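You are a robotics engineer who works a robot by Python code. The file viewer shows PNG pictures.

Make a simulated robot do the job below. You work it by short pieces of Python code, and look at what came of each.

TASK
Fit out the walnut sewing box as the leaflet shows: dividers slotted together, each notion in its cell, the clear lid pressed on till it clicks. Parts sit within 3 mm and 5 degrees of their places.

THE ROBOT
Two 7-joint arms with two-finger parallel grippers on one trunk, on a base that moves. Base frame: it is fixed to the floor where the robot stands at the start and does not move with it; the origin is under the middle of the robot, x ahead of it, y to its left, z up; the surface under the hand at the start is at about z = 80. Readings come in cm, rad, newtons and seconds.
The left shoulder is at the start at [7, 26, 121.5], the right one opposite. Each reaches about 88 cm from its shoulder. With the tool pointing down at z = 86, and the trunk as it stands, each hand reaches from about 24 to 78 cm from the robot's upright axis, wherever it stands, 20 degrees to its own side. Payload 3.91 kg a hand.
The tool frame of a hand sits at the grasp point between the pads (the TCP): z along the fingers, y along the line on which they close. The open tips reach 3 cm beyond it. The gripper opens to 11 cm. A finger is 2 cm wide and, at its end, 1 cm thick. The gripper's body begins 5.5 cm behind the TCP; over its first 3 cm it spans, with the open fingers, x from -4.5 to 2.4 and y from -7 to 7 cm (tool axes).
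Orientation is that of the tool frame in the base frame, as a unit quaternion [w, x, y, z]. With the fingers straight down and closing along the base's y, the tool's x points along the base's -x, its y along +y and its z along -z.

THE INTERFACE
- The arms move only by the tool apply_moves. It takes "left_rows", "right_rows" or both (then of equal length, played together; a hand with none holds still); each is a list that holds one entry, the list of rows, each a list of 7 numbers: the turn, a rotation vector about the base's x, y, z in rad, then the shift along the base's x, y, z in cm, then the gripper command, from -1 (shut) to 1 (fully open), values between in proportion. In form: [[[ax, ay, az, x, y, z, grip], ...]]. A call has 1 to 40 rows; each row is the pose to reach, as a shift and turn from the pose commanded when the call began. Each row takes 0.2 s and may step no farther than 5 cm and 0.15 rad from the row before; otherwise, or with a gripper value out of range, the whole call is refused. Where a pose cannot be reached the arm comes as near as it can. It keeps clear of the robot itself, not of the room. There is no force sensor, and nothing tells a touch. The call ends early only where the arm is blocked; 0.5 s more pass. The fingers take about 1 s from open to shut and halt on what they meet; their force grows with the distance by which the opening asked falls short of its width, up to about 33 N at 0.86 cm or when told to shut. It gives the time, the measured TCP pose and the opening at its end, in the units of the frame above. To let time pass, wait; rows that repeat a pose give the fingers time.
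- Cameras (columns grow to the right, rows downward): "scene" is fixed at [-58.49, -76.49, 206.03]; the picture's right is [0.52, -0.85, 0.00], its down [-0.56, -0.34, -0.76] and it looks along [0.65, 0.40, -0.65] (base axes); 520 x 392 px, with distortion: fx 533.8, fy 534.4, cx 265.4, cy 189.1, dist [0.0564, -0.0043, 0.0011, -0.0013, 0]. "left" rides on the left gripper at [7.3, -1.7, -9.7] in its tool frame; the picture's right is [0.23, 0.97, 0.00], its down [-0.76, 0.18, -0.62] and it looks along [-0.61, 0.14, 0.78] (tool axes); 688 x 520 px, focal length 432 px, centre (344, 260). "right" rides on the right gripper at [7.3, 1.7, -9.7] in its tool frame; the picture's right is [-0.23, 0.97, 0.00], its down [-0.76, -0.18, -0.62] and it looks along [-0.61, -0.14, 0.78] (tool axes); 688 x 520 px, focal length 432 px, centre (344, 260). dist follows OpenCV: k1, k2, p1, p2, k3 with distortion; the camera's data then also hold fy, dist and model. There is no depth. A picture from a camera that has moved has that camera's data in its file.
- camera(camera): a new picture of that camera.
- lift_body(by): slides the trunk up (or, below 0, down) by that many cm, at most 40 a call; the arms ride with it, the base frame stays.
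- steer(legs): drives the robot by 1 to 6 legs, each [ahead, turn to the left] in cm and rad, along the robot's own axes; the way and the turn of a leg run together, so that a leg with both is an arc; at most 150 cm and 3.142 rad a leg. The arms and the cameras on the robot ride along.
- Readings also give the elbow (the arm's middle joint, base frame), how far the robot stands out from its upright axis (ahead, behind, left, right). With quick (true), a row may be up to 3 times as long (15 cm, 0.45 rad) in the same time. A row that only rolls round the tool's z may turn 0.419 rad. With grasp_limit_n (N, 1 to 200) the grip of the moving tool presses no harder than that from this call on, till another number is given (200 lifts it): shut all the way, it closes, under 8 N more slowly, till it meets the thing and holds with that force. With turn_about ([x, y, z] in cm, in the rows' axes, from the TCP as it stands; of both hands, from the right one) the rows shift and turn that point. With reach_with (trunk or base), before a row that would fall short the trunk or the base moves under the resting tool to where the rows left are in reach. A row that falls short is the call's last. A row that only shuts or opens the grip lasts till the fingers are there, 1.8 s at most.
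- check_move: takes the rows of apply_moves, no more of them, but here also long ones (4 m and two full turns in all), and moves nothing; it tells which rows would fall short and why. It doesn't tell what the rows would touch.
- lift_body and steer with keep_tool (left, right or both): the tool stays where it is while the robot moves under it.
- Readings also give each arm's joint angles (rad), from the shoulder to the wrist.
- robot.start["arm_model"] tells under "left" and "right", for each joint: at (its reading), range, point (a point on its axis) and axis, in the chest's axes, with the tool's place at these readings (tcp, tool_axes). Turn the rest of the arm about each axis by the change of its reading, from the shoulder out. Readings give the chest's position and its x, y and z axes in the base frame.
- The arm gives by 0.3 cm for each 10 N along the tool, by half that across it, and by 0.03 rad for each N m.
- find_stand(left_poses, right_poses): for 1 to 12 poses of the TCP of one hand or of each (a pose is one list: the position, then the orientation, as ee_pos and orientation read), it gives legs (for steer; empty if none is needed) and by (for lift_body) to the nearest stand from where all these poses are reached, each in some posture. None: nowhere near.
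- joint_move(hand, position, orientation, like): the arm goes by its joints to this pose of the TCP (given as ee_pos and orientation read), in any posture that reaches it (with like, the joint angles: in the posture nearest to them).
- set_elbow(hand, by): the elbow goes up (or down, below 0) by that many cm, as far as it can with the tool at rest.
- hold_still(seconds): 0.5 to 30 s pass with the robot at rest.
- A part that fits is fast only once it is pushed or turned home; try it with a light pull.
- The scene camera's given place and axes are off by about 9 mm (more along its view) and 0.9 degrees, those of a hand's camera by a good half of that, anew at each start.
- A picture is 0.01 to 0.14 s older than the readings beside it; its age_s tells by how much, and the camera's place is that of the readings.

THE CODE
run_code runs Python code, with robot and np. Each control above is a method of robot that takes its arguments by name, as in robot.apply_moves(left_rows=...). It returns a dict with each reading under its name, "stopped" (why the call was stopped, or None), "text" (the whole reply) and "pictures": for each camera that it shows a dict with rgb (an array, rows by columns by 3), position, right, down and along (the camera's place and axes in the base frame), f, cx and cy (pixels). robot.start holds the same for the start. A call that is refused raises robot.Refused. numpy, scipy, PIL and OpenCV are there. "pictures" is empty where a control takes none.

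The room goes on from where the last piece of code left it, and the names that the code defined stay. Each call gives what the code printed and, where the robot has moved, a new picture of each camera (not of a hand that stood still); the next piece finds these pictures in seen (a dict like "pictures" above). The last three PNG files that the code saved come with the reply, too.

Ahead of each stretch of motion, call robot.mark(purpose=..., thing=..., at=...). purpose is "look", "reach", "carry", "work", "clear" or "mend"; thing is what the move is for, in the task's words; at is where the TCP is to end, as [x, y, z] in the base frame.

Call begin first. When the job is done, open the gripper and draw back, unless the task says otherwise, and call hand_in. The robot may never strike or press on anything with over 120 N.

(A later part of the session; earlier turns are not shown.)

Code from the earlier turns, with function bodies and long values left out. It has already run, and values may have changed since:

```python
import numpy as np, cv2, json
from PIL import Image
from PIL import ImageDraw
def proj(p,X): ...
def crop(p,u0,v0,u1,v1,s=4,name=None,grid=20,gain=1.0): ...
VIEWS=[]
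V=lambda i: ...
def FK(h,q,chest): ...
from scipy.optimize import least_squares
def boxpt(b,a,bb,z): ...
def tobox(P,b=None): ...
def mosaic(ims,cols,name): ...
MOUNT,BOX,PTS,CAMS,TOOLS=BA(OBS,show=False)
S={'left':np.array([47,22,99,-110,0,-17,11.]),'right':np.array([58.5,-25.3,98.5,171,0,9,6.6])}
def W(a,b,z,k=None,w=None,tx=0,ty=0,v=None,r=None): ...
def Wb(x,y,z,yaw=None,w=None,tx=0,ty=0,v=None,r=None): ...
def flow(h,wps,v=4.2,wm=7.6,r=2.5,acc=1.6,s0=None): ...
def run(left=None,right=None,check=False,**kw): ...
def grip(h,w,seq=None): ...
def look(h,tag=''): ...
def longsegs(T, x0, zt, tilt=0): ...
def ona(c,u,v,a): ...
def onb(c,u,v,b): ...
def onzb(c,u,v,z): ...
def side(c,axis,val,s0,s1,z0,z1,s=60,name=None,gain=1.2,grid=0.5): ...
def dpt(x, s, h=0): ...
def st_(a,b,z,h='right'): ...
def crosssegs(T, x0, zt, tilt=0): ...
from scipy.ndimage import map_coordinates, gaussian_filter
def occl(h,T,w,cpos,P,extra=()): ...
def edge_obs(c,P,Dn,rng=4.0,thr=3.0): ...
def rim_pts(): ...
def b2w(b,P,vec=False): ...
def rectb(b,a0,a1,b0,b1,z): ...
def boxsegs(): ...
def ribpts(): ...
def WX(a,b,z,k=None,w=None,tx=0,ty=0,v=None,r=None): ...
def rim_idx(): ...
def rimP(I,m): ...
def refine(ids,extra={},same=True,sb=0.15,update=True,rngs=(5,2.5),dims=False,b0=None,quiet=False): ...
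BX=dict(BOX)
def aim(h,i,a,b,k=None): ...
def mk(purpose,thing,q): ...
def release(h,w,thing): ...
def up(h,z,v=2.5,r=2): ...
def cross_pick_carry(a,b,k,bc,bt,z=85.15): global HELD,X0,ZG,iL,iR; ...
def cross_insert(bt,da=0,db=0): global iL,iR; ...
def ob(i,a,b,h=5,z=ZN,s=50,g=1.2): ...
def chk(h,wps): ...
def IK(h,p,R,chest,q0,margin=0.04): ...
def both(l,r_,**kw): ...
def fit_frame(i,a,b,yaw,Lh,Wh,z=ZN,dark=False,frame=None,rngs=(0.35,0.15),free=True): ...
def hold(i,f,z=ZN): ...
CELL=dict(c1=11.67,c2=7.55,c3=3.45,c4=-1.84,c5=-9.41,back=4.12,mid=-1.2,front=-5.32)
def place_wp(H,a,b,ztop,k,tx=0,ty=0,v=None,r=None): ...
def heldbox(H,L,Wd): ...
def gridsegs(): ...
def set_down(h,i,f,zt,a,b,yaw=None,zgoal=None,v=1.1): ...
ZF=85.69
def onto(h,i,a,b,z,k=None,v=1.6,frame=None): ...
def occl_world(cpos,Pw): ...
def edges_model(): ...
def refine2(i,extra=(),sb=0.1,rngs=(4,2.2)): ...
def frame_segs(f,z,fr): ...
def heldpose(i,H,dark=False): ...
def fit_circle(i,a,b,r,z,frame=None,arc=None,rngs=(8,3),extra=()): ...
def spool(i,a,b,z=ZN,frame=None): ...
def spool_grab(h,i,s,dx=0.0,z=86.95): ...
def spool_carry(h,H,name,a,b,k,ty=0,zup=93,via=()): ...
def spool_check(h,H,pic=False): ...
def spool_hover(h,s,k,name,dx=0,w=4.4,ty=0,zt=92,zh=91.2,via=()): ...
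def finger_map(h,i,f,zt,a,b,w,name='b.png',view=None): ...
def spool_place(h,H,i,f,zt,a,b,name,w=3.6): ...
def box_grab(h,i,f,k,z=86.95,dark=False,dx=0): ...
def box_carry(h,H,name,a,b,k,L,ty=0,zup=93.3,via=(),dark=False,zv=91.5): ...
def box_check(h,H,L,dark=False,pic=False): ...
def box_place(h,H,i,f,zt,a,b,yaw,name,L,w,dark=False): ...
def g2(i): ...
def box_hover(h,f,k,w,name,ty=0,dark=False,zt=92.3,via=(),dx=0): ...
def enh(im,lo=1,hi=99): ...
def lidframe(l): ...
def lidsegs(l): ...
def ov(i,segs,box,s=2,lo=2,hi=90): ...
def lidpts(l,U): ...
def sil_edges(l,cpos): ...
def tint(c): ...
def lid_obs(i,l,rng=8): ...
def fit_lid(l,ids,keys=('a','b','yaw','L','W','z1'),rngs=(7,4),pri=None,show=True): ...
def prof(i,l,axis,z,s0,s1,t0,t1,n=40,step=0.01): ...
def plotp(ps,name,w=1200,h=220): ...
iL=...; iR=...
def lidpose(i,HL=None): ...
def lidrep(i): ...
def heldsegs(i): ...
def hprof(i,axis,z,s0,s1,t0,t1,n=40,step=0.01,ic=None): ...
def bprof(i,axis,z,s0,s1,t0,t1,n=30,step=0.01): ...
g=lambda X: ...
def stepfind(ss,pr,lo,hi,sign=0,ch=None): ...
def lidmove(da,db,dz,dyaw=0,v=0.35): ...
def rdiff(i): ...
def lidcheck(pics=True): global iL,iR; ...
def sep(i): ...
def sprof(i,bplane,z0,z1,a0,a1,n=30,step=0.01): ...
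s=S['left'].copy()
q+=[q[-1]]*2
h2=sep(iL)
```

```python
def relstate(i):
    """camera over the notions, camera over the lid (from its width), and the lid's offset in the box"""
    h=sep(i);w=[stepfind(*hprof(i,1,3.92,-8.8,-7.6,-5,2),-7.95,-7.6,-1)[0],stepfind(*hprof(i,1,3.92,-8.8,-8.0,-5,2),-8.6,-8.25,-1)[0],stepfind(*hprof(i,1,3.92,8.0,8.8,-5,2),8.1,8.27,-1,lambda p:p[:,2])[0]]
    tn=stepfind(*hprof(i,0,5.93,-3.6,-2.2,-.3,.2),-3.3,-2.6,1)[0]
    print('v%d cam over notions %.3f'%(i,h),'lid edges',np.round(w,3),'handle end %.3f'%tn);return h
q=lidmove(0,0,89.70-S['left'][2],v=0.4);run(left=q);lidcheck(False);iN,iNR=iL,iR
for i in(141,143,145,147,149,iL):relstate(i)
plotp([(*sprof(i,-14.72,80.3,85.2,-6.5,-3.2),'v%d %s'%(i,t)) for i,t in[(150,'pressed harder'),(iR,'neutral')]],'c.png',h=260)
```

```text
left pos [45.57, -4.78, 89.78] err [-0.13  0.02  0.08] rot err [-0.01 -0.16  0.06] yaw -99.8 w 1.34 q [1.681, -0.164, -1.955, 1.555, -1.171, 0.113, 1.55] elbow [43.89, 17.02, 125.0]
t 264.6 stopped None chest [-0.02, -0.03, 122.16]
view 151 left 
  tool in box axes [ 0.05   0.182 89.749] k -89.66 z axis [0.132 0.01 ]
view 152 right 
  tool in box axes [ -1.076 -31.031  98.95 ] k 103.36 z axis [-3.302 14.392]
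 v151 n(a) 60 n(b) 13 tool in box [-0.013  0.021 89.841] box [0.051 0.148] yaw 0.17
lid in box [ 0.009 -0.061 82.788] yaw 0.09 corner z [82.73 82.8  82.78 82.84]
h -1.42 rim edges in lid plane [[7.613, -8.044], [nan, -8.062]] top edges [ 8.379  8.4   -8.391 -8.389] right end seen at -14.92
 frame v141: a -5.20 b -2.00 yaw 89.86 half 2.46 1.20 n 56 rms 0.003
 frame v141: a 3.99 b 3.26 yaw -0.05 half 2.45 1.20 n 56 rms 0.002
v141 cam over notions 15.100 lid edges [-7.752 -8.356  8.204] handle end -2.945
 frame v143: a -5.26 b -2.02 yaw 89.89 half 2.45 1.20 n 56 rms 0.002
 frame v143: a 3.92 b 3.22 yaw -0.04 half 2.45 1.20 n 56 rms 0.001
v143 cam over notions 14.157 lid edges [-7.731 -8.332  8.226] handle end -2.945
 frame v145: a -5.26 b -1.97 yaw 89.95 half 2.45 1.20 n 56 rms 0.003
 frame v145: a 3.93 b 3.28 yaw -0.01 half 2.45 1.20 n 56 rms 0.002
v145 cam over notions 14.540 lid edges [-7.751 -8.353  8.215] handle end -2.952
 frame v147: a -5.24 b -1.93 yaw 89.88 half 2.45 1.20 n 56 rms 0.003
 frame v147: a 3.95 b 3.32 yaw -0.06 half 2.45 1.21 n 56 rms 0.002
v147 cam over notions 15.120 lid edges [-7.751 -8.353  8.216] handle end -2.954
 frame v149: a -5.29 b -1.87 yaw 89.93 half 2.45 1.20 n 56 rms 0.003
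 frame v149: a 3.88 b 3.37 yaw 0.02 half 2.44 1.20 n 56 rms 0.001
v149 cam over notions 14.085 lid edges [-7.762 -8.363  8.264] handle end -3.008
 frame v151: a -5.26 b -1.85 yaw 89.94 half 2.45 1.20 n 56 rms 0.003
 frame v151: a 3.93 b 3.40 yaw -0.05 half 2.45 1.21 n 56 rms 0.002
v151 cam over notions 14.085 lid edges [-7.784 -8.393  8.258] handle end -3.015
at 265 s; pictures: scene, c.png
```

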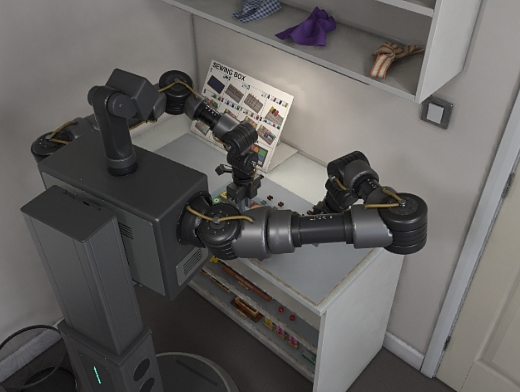

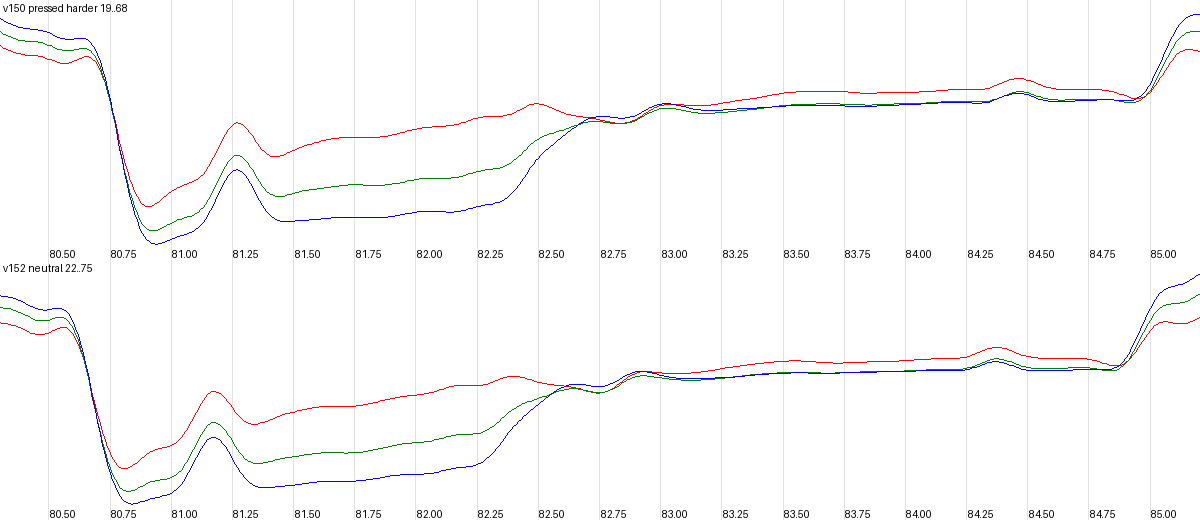

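```python
q=lidmove(0,0,89.83-S['left'][2],v=0.1);run(left=q);lidcheck(False);relstate(iL)
plotp([(*sprof(i,-14.72,80.3,85.2,-6.5,-3.2),'v%d %s'%(i,t)) for i,t in[(iNR,'neutral'),(iR,'light pull')]],'c.png',h=260)
mosaic([ov(i,[],(195,200,400,280),6,0,90) for i in(iNR,iR)],1,'b.png')
```

```text
left pos [45.6, -4.76, 89.82] err [-0.1   0.04 -0.01] rot err [ 0.16 -0.01  0.06] yaw -99.8 w 1.34 q [1.681, -0.164, -1.955, 1.553, -1.171, 0.115, 1.548] elbow [43.66, 17.09, 125.37]
t 265.2 stopped None chest [0.03, -0.04, 122.19]
view 153 left 
  tool in box axes [ 0.083  0.195 89.811] k -89.71 z axis [0.026 0.056]
view 154 right 
  tool in box axes [ -1.038 -31.032  98.953] k 103.35 z axis [-3.306 14.393]
 v153 n(a) 61 n(b) 13 tool in box [-0.011  0.02  89.84 ] box [0.082 0.168] yaw 0.13
lid in box [-0.002 -0.057 82.787] yaw 0.09 corner z [82.76 82.79 82.78 82.82]
h -1.42 rim edges in lid plane [[7.608, -8.054], [nan, -8.078]] top edges [ 8.365  8.389 -8.409 -8.405] right end seen at -14.94
 frame v153: a -5.26 b -1.85 yaw 89.91 half 2.45 1.20 n 56 rms 0.003
 frame v153: a 3.93 b 3.40 yaw -0.06 half 2.45 1.21 n 56 rms 0.002
v153 cam over notions 14.094 lid edges [-7.804 -8.405  8.25 ] handle end -3.016
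at 265 s; pictures: scene, c.png, b.png
```

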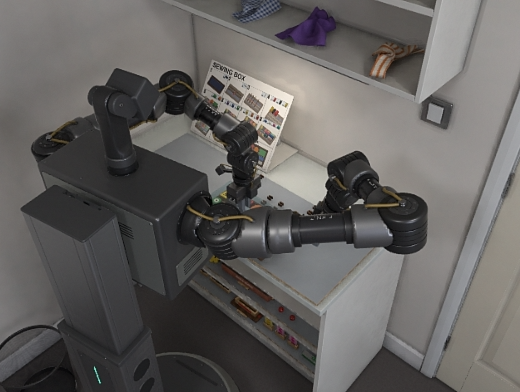

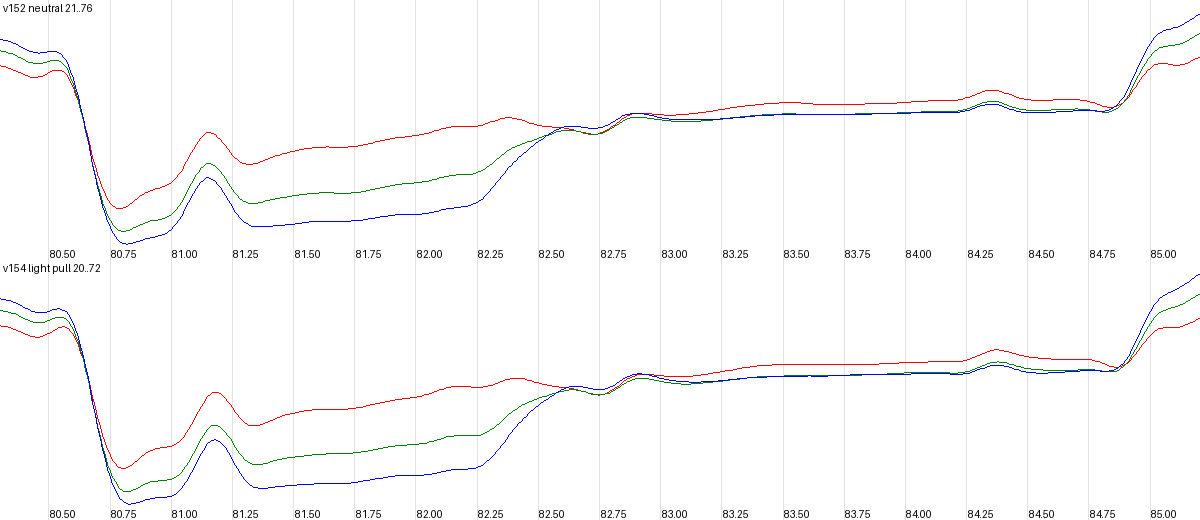

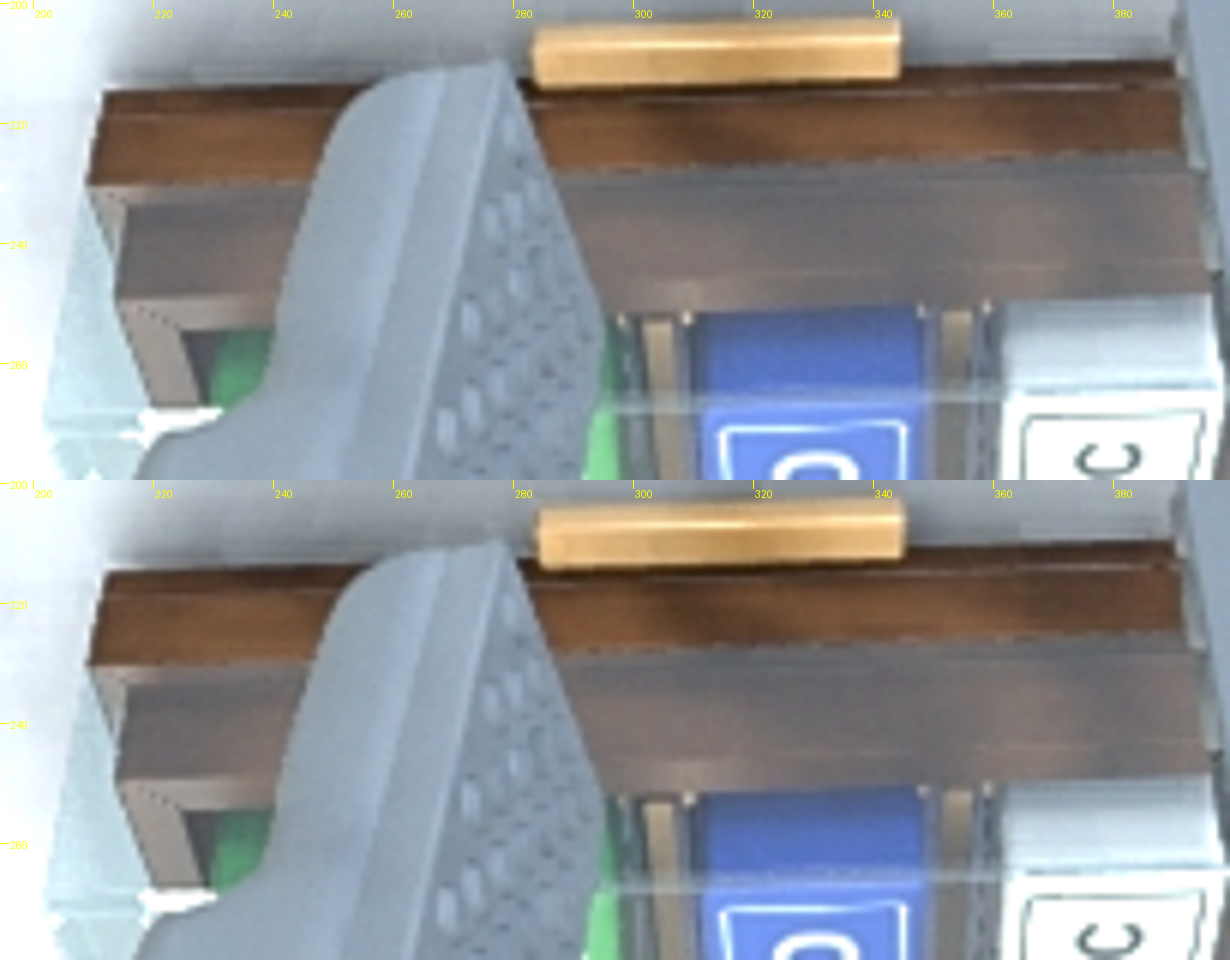

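```python
def reg(i,j,box):
    u0,v0,u1,v1=box;a=g(V(i)['rgb'].astype(float));b=g(V(j)['rgb'].astype(float));a=gaussian_filter(a,0.7);b=gaussian_filter(b,0.7);vv,uu=np.mgrid[v0:v1,u0:u1]
    s=least_squares(lambda x:(map_coordinates(b,[vv+x[1],uu+x[0]],order=3)*x[2]+x[3]-a[v0:v1,u0:u1]).ravel(),[0,0,1,0]);return s.x[:2].round(2)
for i,j in[(150,152),(152,154),(144,146),(146,148),(148,150)]:
    print(i,j,'racks',reg(i,j,(115,212,192,245)),'box corner',reg(i,j,(203,208,226,224)),'notions',reg(i,j,(308,280,392,320)),'lid top corner/edge',reg(i,j,(196,238,210,266)))
for i in(137,139,141,145,147,151,153):
    print(i,'cmd z %.2f'%VIEWS[i]['cmd']['p'][2],'read %.2f'%VIEWS[i]['ee'][2],'FK %.2f'%FK('left',VIEWS[i]['q'],VIEWS[i]['chest'])[0][2])
```

```text
150 152 racks [2.23 0.46] box corner [0.3  0.59] notions [2.34 0.2 ] lid top corner/edge [-0.    0.92]
152 154 racks [0.55 0.06] box corner [0.15 0.17] notions [0.12 0.1 ] lid top corner/edge [-0.    0.49]
144 146 racks [1.67 0.17] box corner [0.34 1.25] notions [1.56 0.38] lid top corner/edge [0.01 1.97]
146 148 racks [-0.02  0.38] box corner [0.   0.41] notions [0.07 0.36] lid top corner/edge [-0.    0.82]
148 150 racks [0. 0.] box corner [-2.97 -0.68] notions [-2.9  -0.51] lid top corner/edge [ 0.   -0.45]
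137 cmd z 91.85 read 91.96 FK 92.02
139 cmd z 91.49 read 91.53 FK 91.59
141 cmd z 90.74 read 90.76 FK 90.88
145 cmd z 90.13 read 90.19 FK 90.35
147 cmd z 90.75 read 90.67 FK 90.95
151 cmd z 89.70 read 89.78 FK 89.74
153 cmd z 89.83 read 89.82 FK 89.77
at 265 s; pictures: none, as the robot has not moved
```

```python
s=S['left'].copy();q0=grip('left',3.0)
q=q0+flow('left',[Wb(s[0],s[1],95.0,None,4.5,v=2.2,r=2),W(-1,25,99,-100,10,ty=-10)],s0=q0[-1])
sr=S['right'].copy();qr=[]
for t in np.linspace(0,1,len(q)+1)[1:]:
    x=sr.copy();x[6]=sr[6]+(10-sr[6])*t;qr.append(x)
print(np.round([[*tobox(x[:3]),x[6]] for x in q],1))
r=run(left=q,right=qr,check=True)
if 'every row' in r['text']:
    mk('clear','clear lid',q);run(left=q,right=qr);iL=look('left');iR=look('right')
```

```text
[[ 0.2  0.2 89.8  3. ]
 [ 0.2  0.2 91.1  3.4]
 [ 0.2  0.2 93.2  4. ]
 [ 0.1  1.8 95.2  4.9]
 [-0.1  5.8 95.9  5.7]
 [-0.3  9.8 96.5  6.6]
 [-0.5 13.8 97.2  7.5]
 [-0.7 17.8 97.8  8.4]
 [-0.8 21.6 98.4  9.2]
 [-1.  24.  98.8  9.8]
 [-1.  25.  99.  10. ]]
every row is in reach
left pos [48.87, 19.81, 98.98] err [-0.07  0.01 -0.02] rot err [-0.07 -0.12 -0.01] yaw -110.2 w 9.98 q [1.885, 0.581, -1.955, 1.934, -1.133, 0.267, 1.007] elbow [38.9, 44.22, 131.21]
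right pos [38.95, -35.25, 99.0] err [-0.1   0.07  0.  ] rot err [0.2  0.04 0.03] yaw 92.9 w 9.96 q [1.998, 1.162, -2.028, 2.25, -1.192, 0.229, 1.042] elbow [23.48, -59.62, 128.08]
t 268.5 stopped None chest [0.02, -0.07, 121.99]
view 155 left 
  tool in box axes [-1.07  24.981 98.986] k 259.93 z axis [-1.647 -9.935]
view 156 right 
  tool in box axes [ -1.068 -30.968  98.99 ] k 103.06 z axis [-3.425 14.578]
at 269 s; pictures: scene, right, left
```

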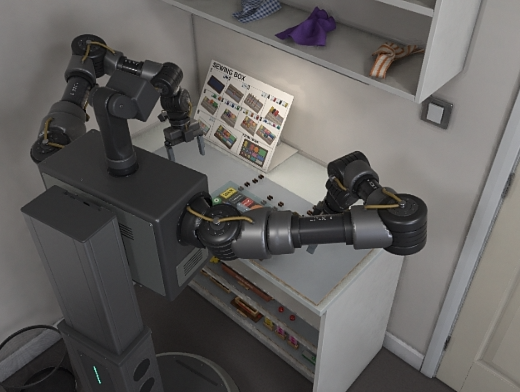

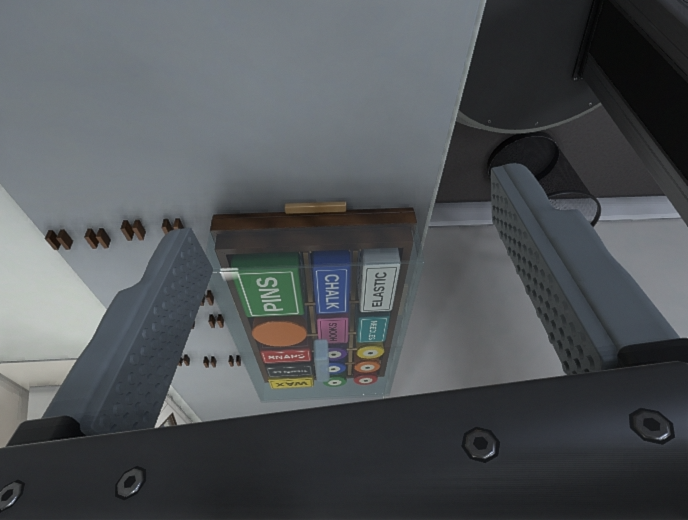

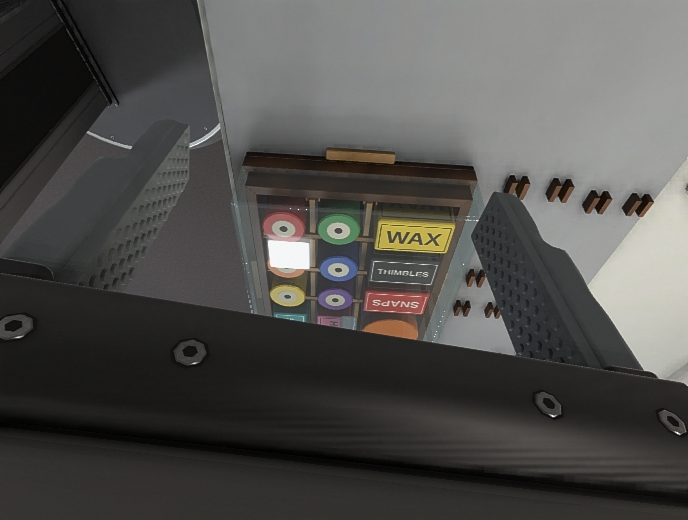

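```python
def top(i,name=None,s=36):
    As=9.5-(np.arange(int(19*s))+.5)/s;Bs=16-(np.arange(int(32*s))+.5)/s;A_,B_=np.meshgrid(As,Bs,indexing='ij');P=np.moveaxis(boxpt(BX,A_,B_,np.full_like(A_,ZF)),0,-1)
    uv=proj(CAMS[i],P).astype(np.float32);im=cv2.remap(CAMS[i]['rgb'],uv[...,0],uv[...,1],cv2.INTER_CUBIC);I=Image.fromarray((255*(im/255.)**(1/1.3)).astype(np.uint8));D=ImageDraw.Draw(I);T=lambda a,b:((16-b)*s,(9.5-a)*s)
    for r_ in('back','mid','front'):
        for c_ in('c1','c2','c3','c4','c5'):
            a,b=CELL[r_],CELL[c_];ha=2.72 if r_=='back' else 1.5;hb_={'c4':2.72,'c5':3.75}.get(c_,1.5)
            (D.ellipse if (r_!='back' and c_ in('c1','c2','c3')) or (r_=='back' and c_=='c4') else D.rectangle)([T(a+ha,b+hb_),T(a-ha,b-hb_)],outline=(0,255,0))
    return I
refine2(iL,rngs=(3,2));top(iL).save('a.png')
for nm,a,b,yw,L,Wd,dk in[('WAX',4.15,11.62,0,2.446,1.19,True),('THIMBLES',4.05,7.53,0,2.446,1.19,False),('SNAPS',3.95,3.4,0,2.446,1.19,False)]:
    print(nm,end='');fit_frame(iL,a,b,yw,L,Wd,z=ZF,frame=BX,dark=dk,rngs=(0.25,0.12),free=False)
refine2(iR,rngs=(3,2));top(iR).save('b.png')
for nm,a,b,yw,L,Wd,dk in[('PINS',4.1,-9.45,90,3.45,2.42,False),('CHALK',-1.2,-9.35,90,3.45,1.19,False),('ELASTIC',-5.3,-9.36,90,3.45,1.19,True)]:
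    print(nm,end='');fit_frame(iR,a,b,yw,L,Wd,z=ZF,frame=BX,dark=dk,rngs=(0.25,0.12),free=True)
mosaic([ov(iL,[],(225,135,495,235),4,0,85),ov(iR,[],(180,190,450,290),4,0,90),crop(V(5),340,205,500,305,4,grid=0).rotate(180)],1,'c.png')
```

```text
v155 n(a) 109 n(b) 96 tool in box [-1.062 24.947 98.924] box [0.08  0.073] yaw 0.20
WAX frame v155: a 4.15 b 11.60 yaw 0.18 half 2.44 1.19 n 51 rms 0.017
THIMBLES frame v155: a 4.00 b 7.63 yaw -0.09 half 2.44 1.21 n 56 rms 0.023
SNAPS frame v155: a 3.95 b 3.47 yaw -0.07 half 2.45 1.20 n 42 rms 0.028
 v156 n(a) 236 n(b) 78 tool in box [ -1.248 -30.963  98.992] box [0.052 0.019] yaw 0.25
PINS frame v156: a 4.09 b -9.42 yaw 90.10 half 3.36 2.14 n 54 rms 0.018
CHALK frame v156: a -1.24 b -9.40 yaw 89.87 half 3.39 1.21 n 50 rms 0.020
ELASTIC frame v156: a -5.34 b -9.44 yaw 90.11 half 3.37 1.20 n 49 rms 0.014
at 269 s; pictures: a.png, b.png, c.png
```

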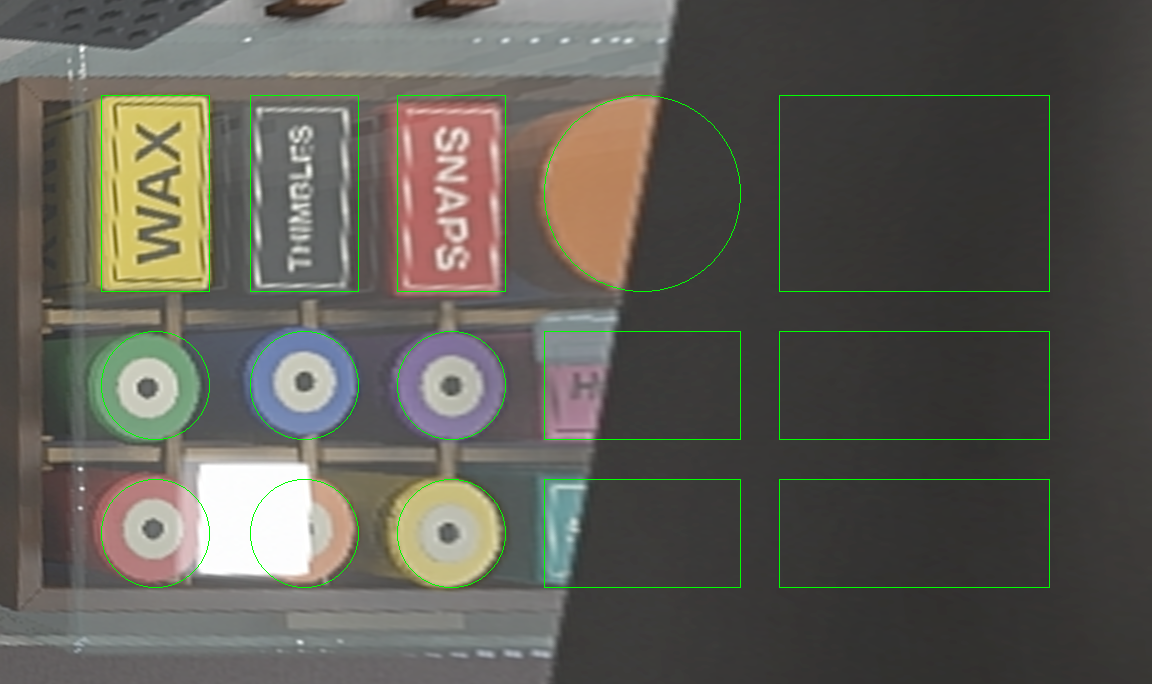

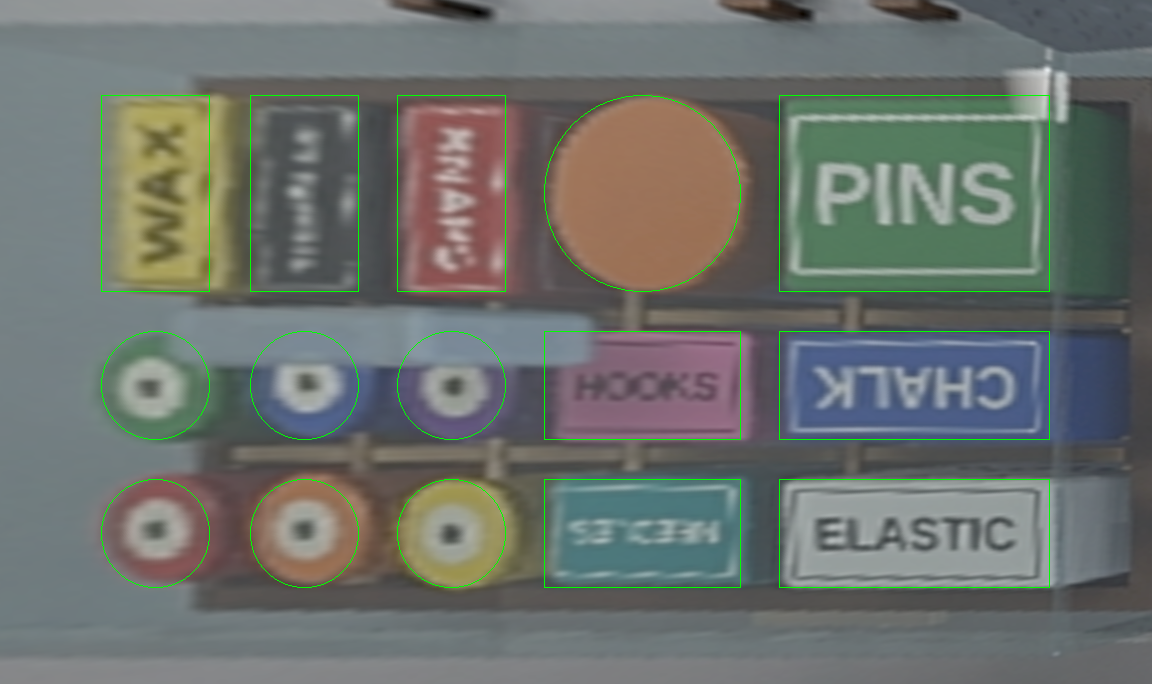

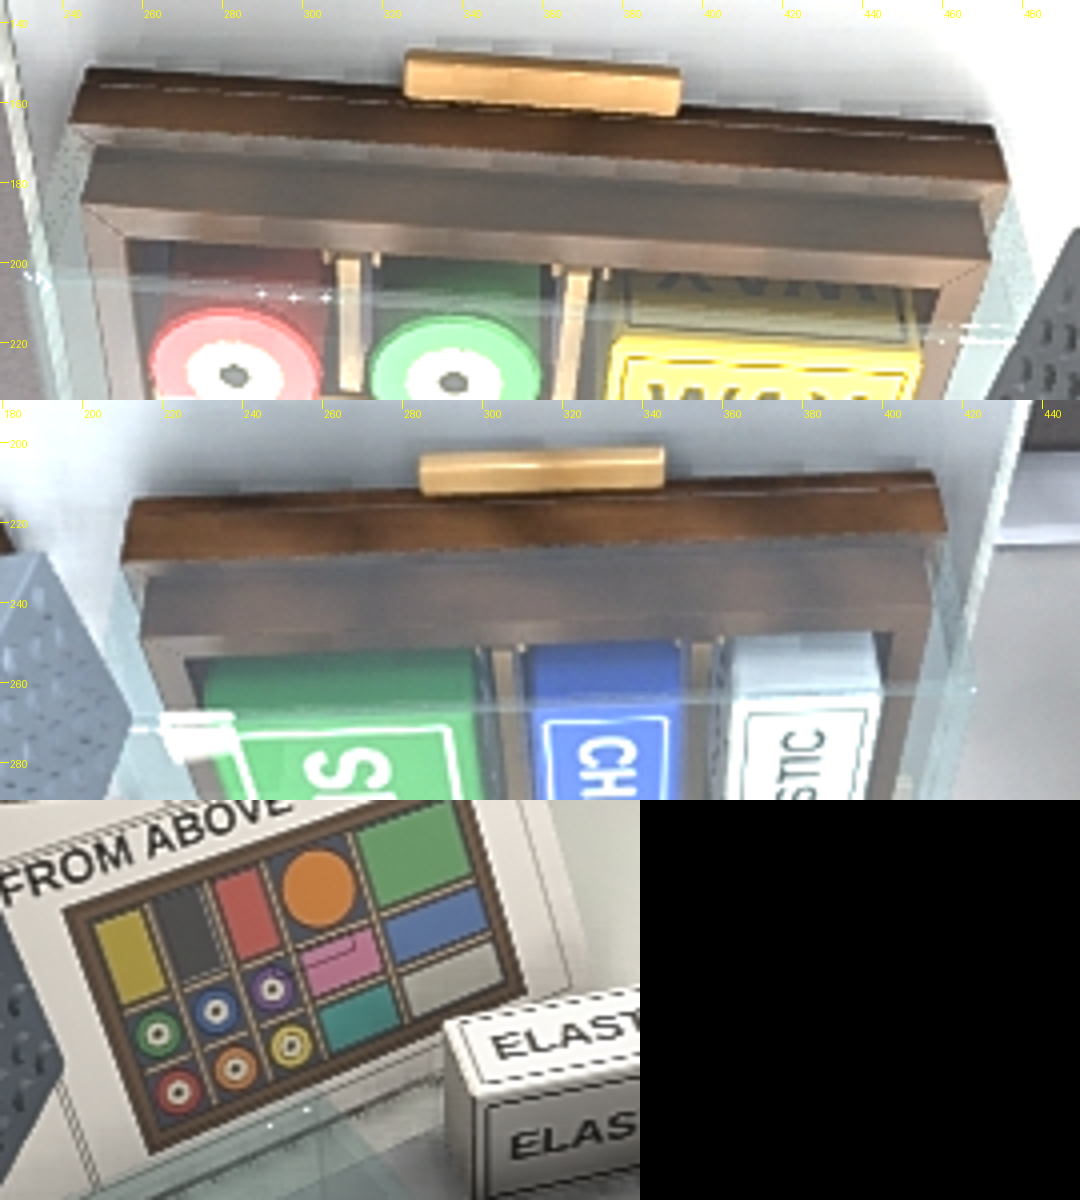

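Request:
hand_in()

```text
Handed in.
```

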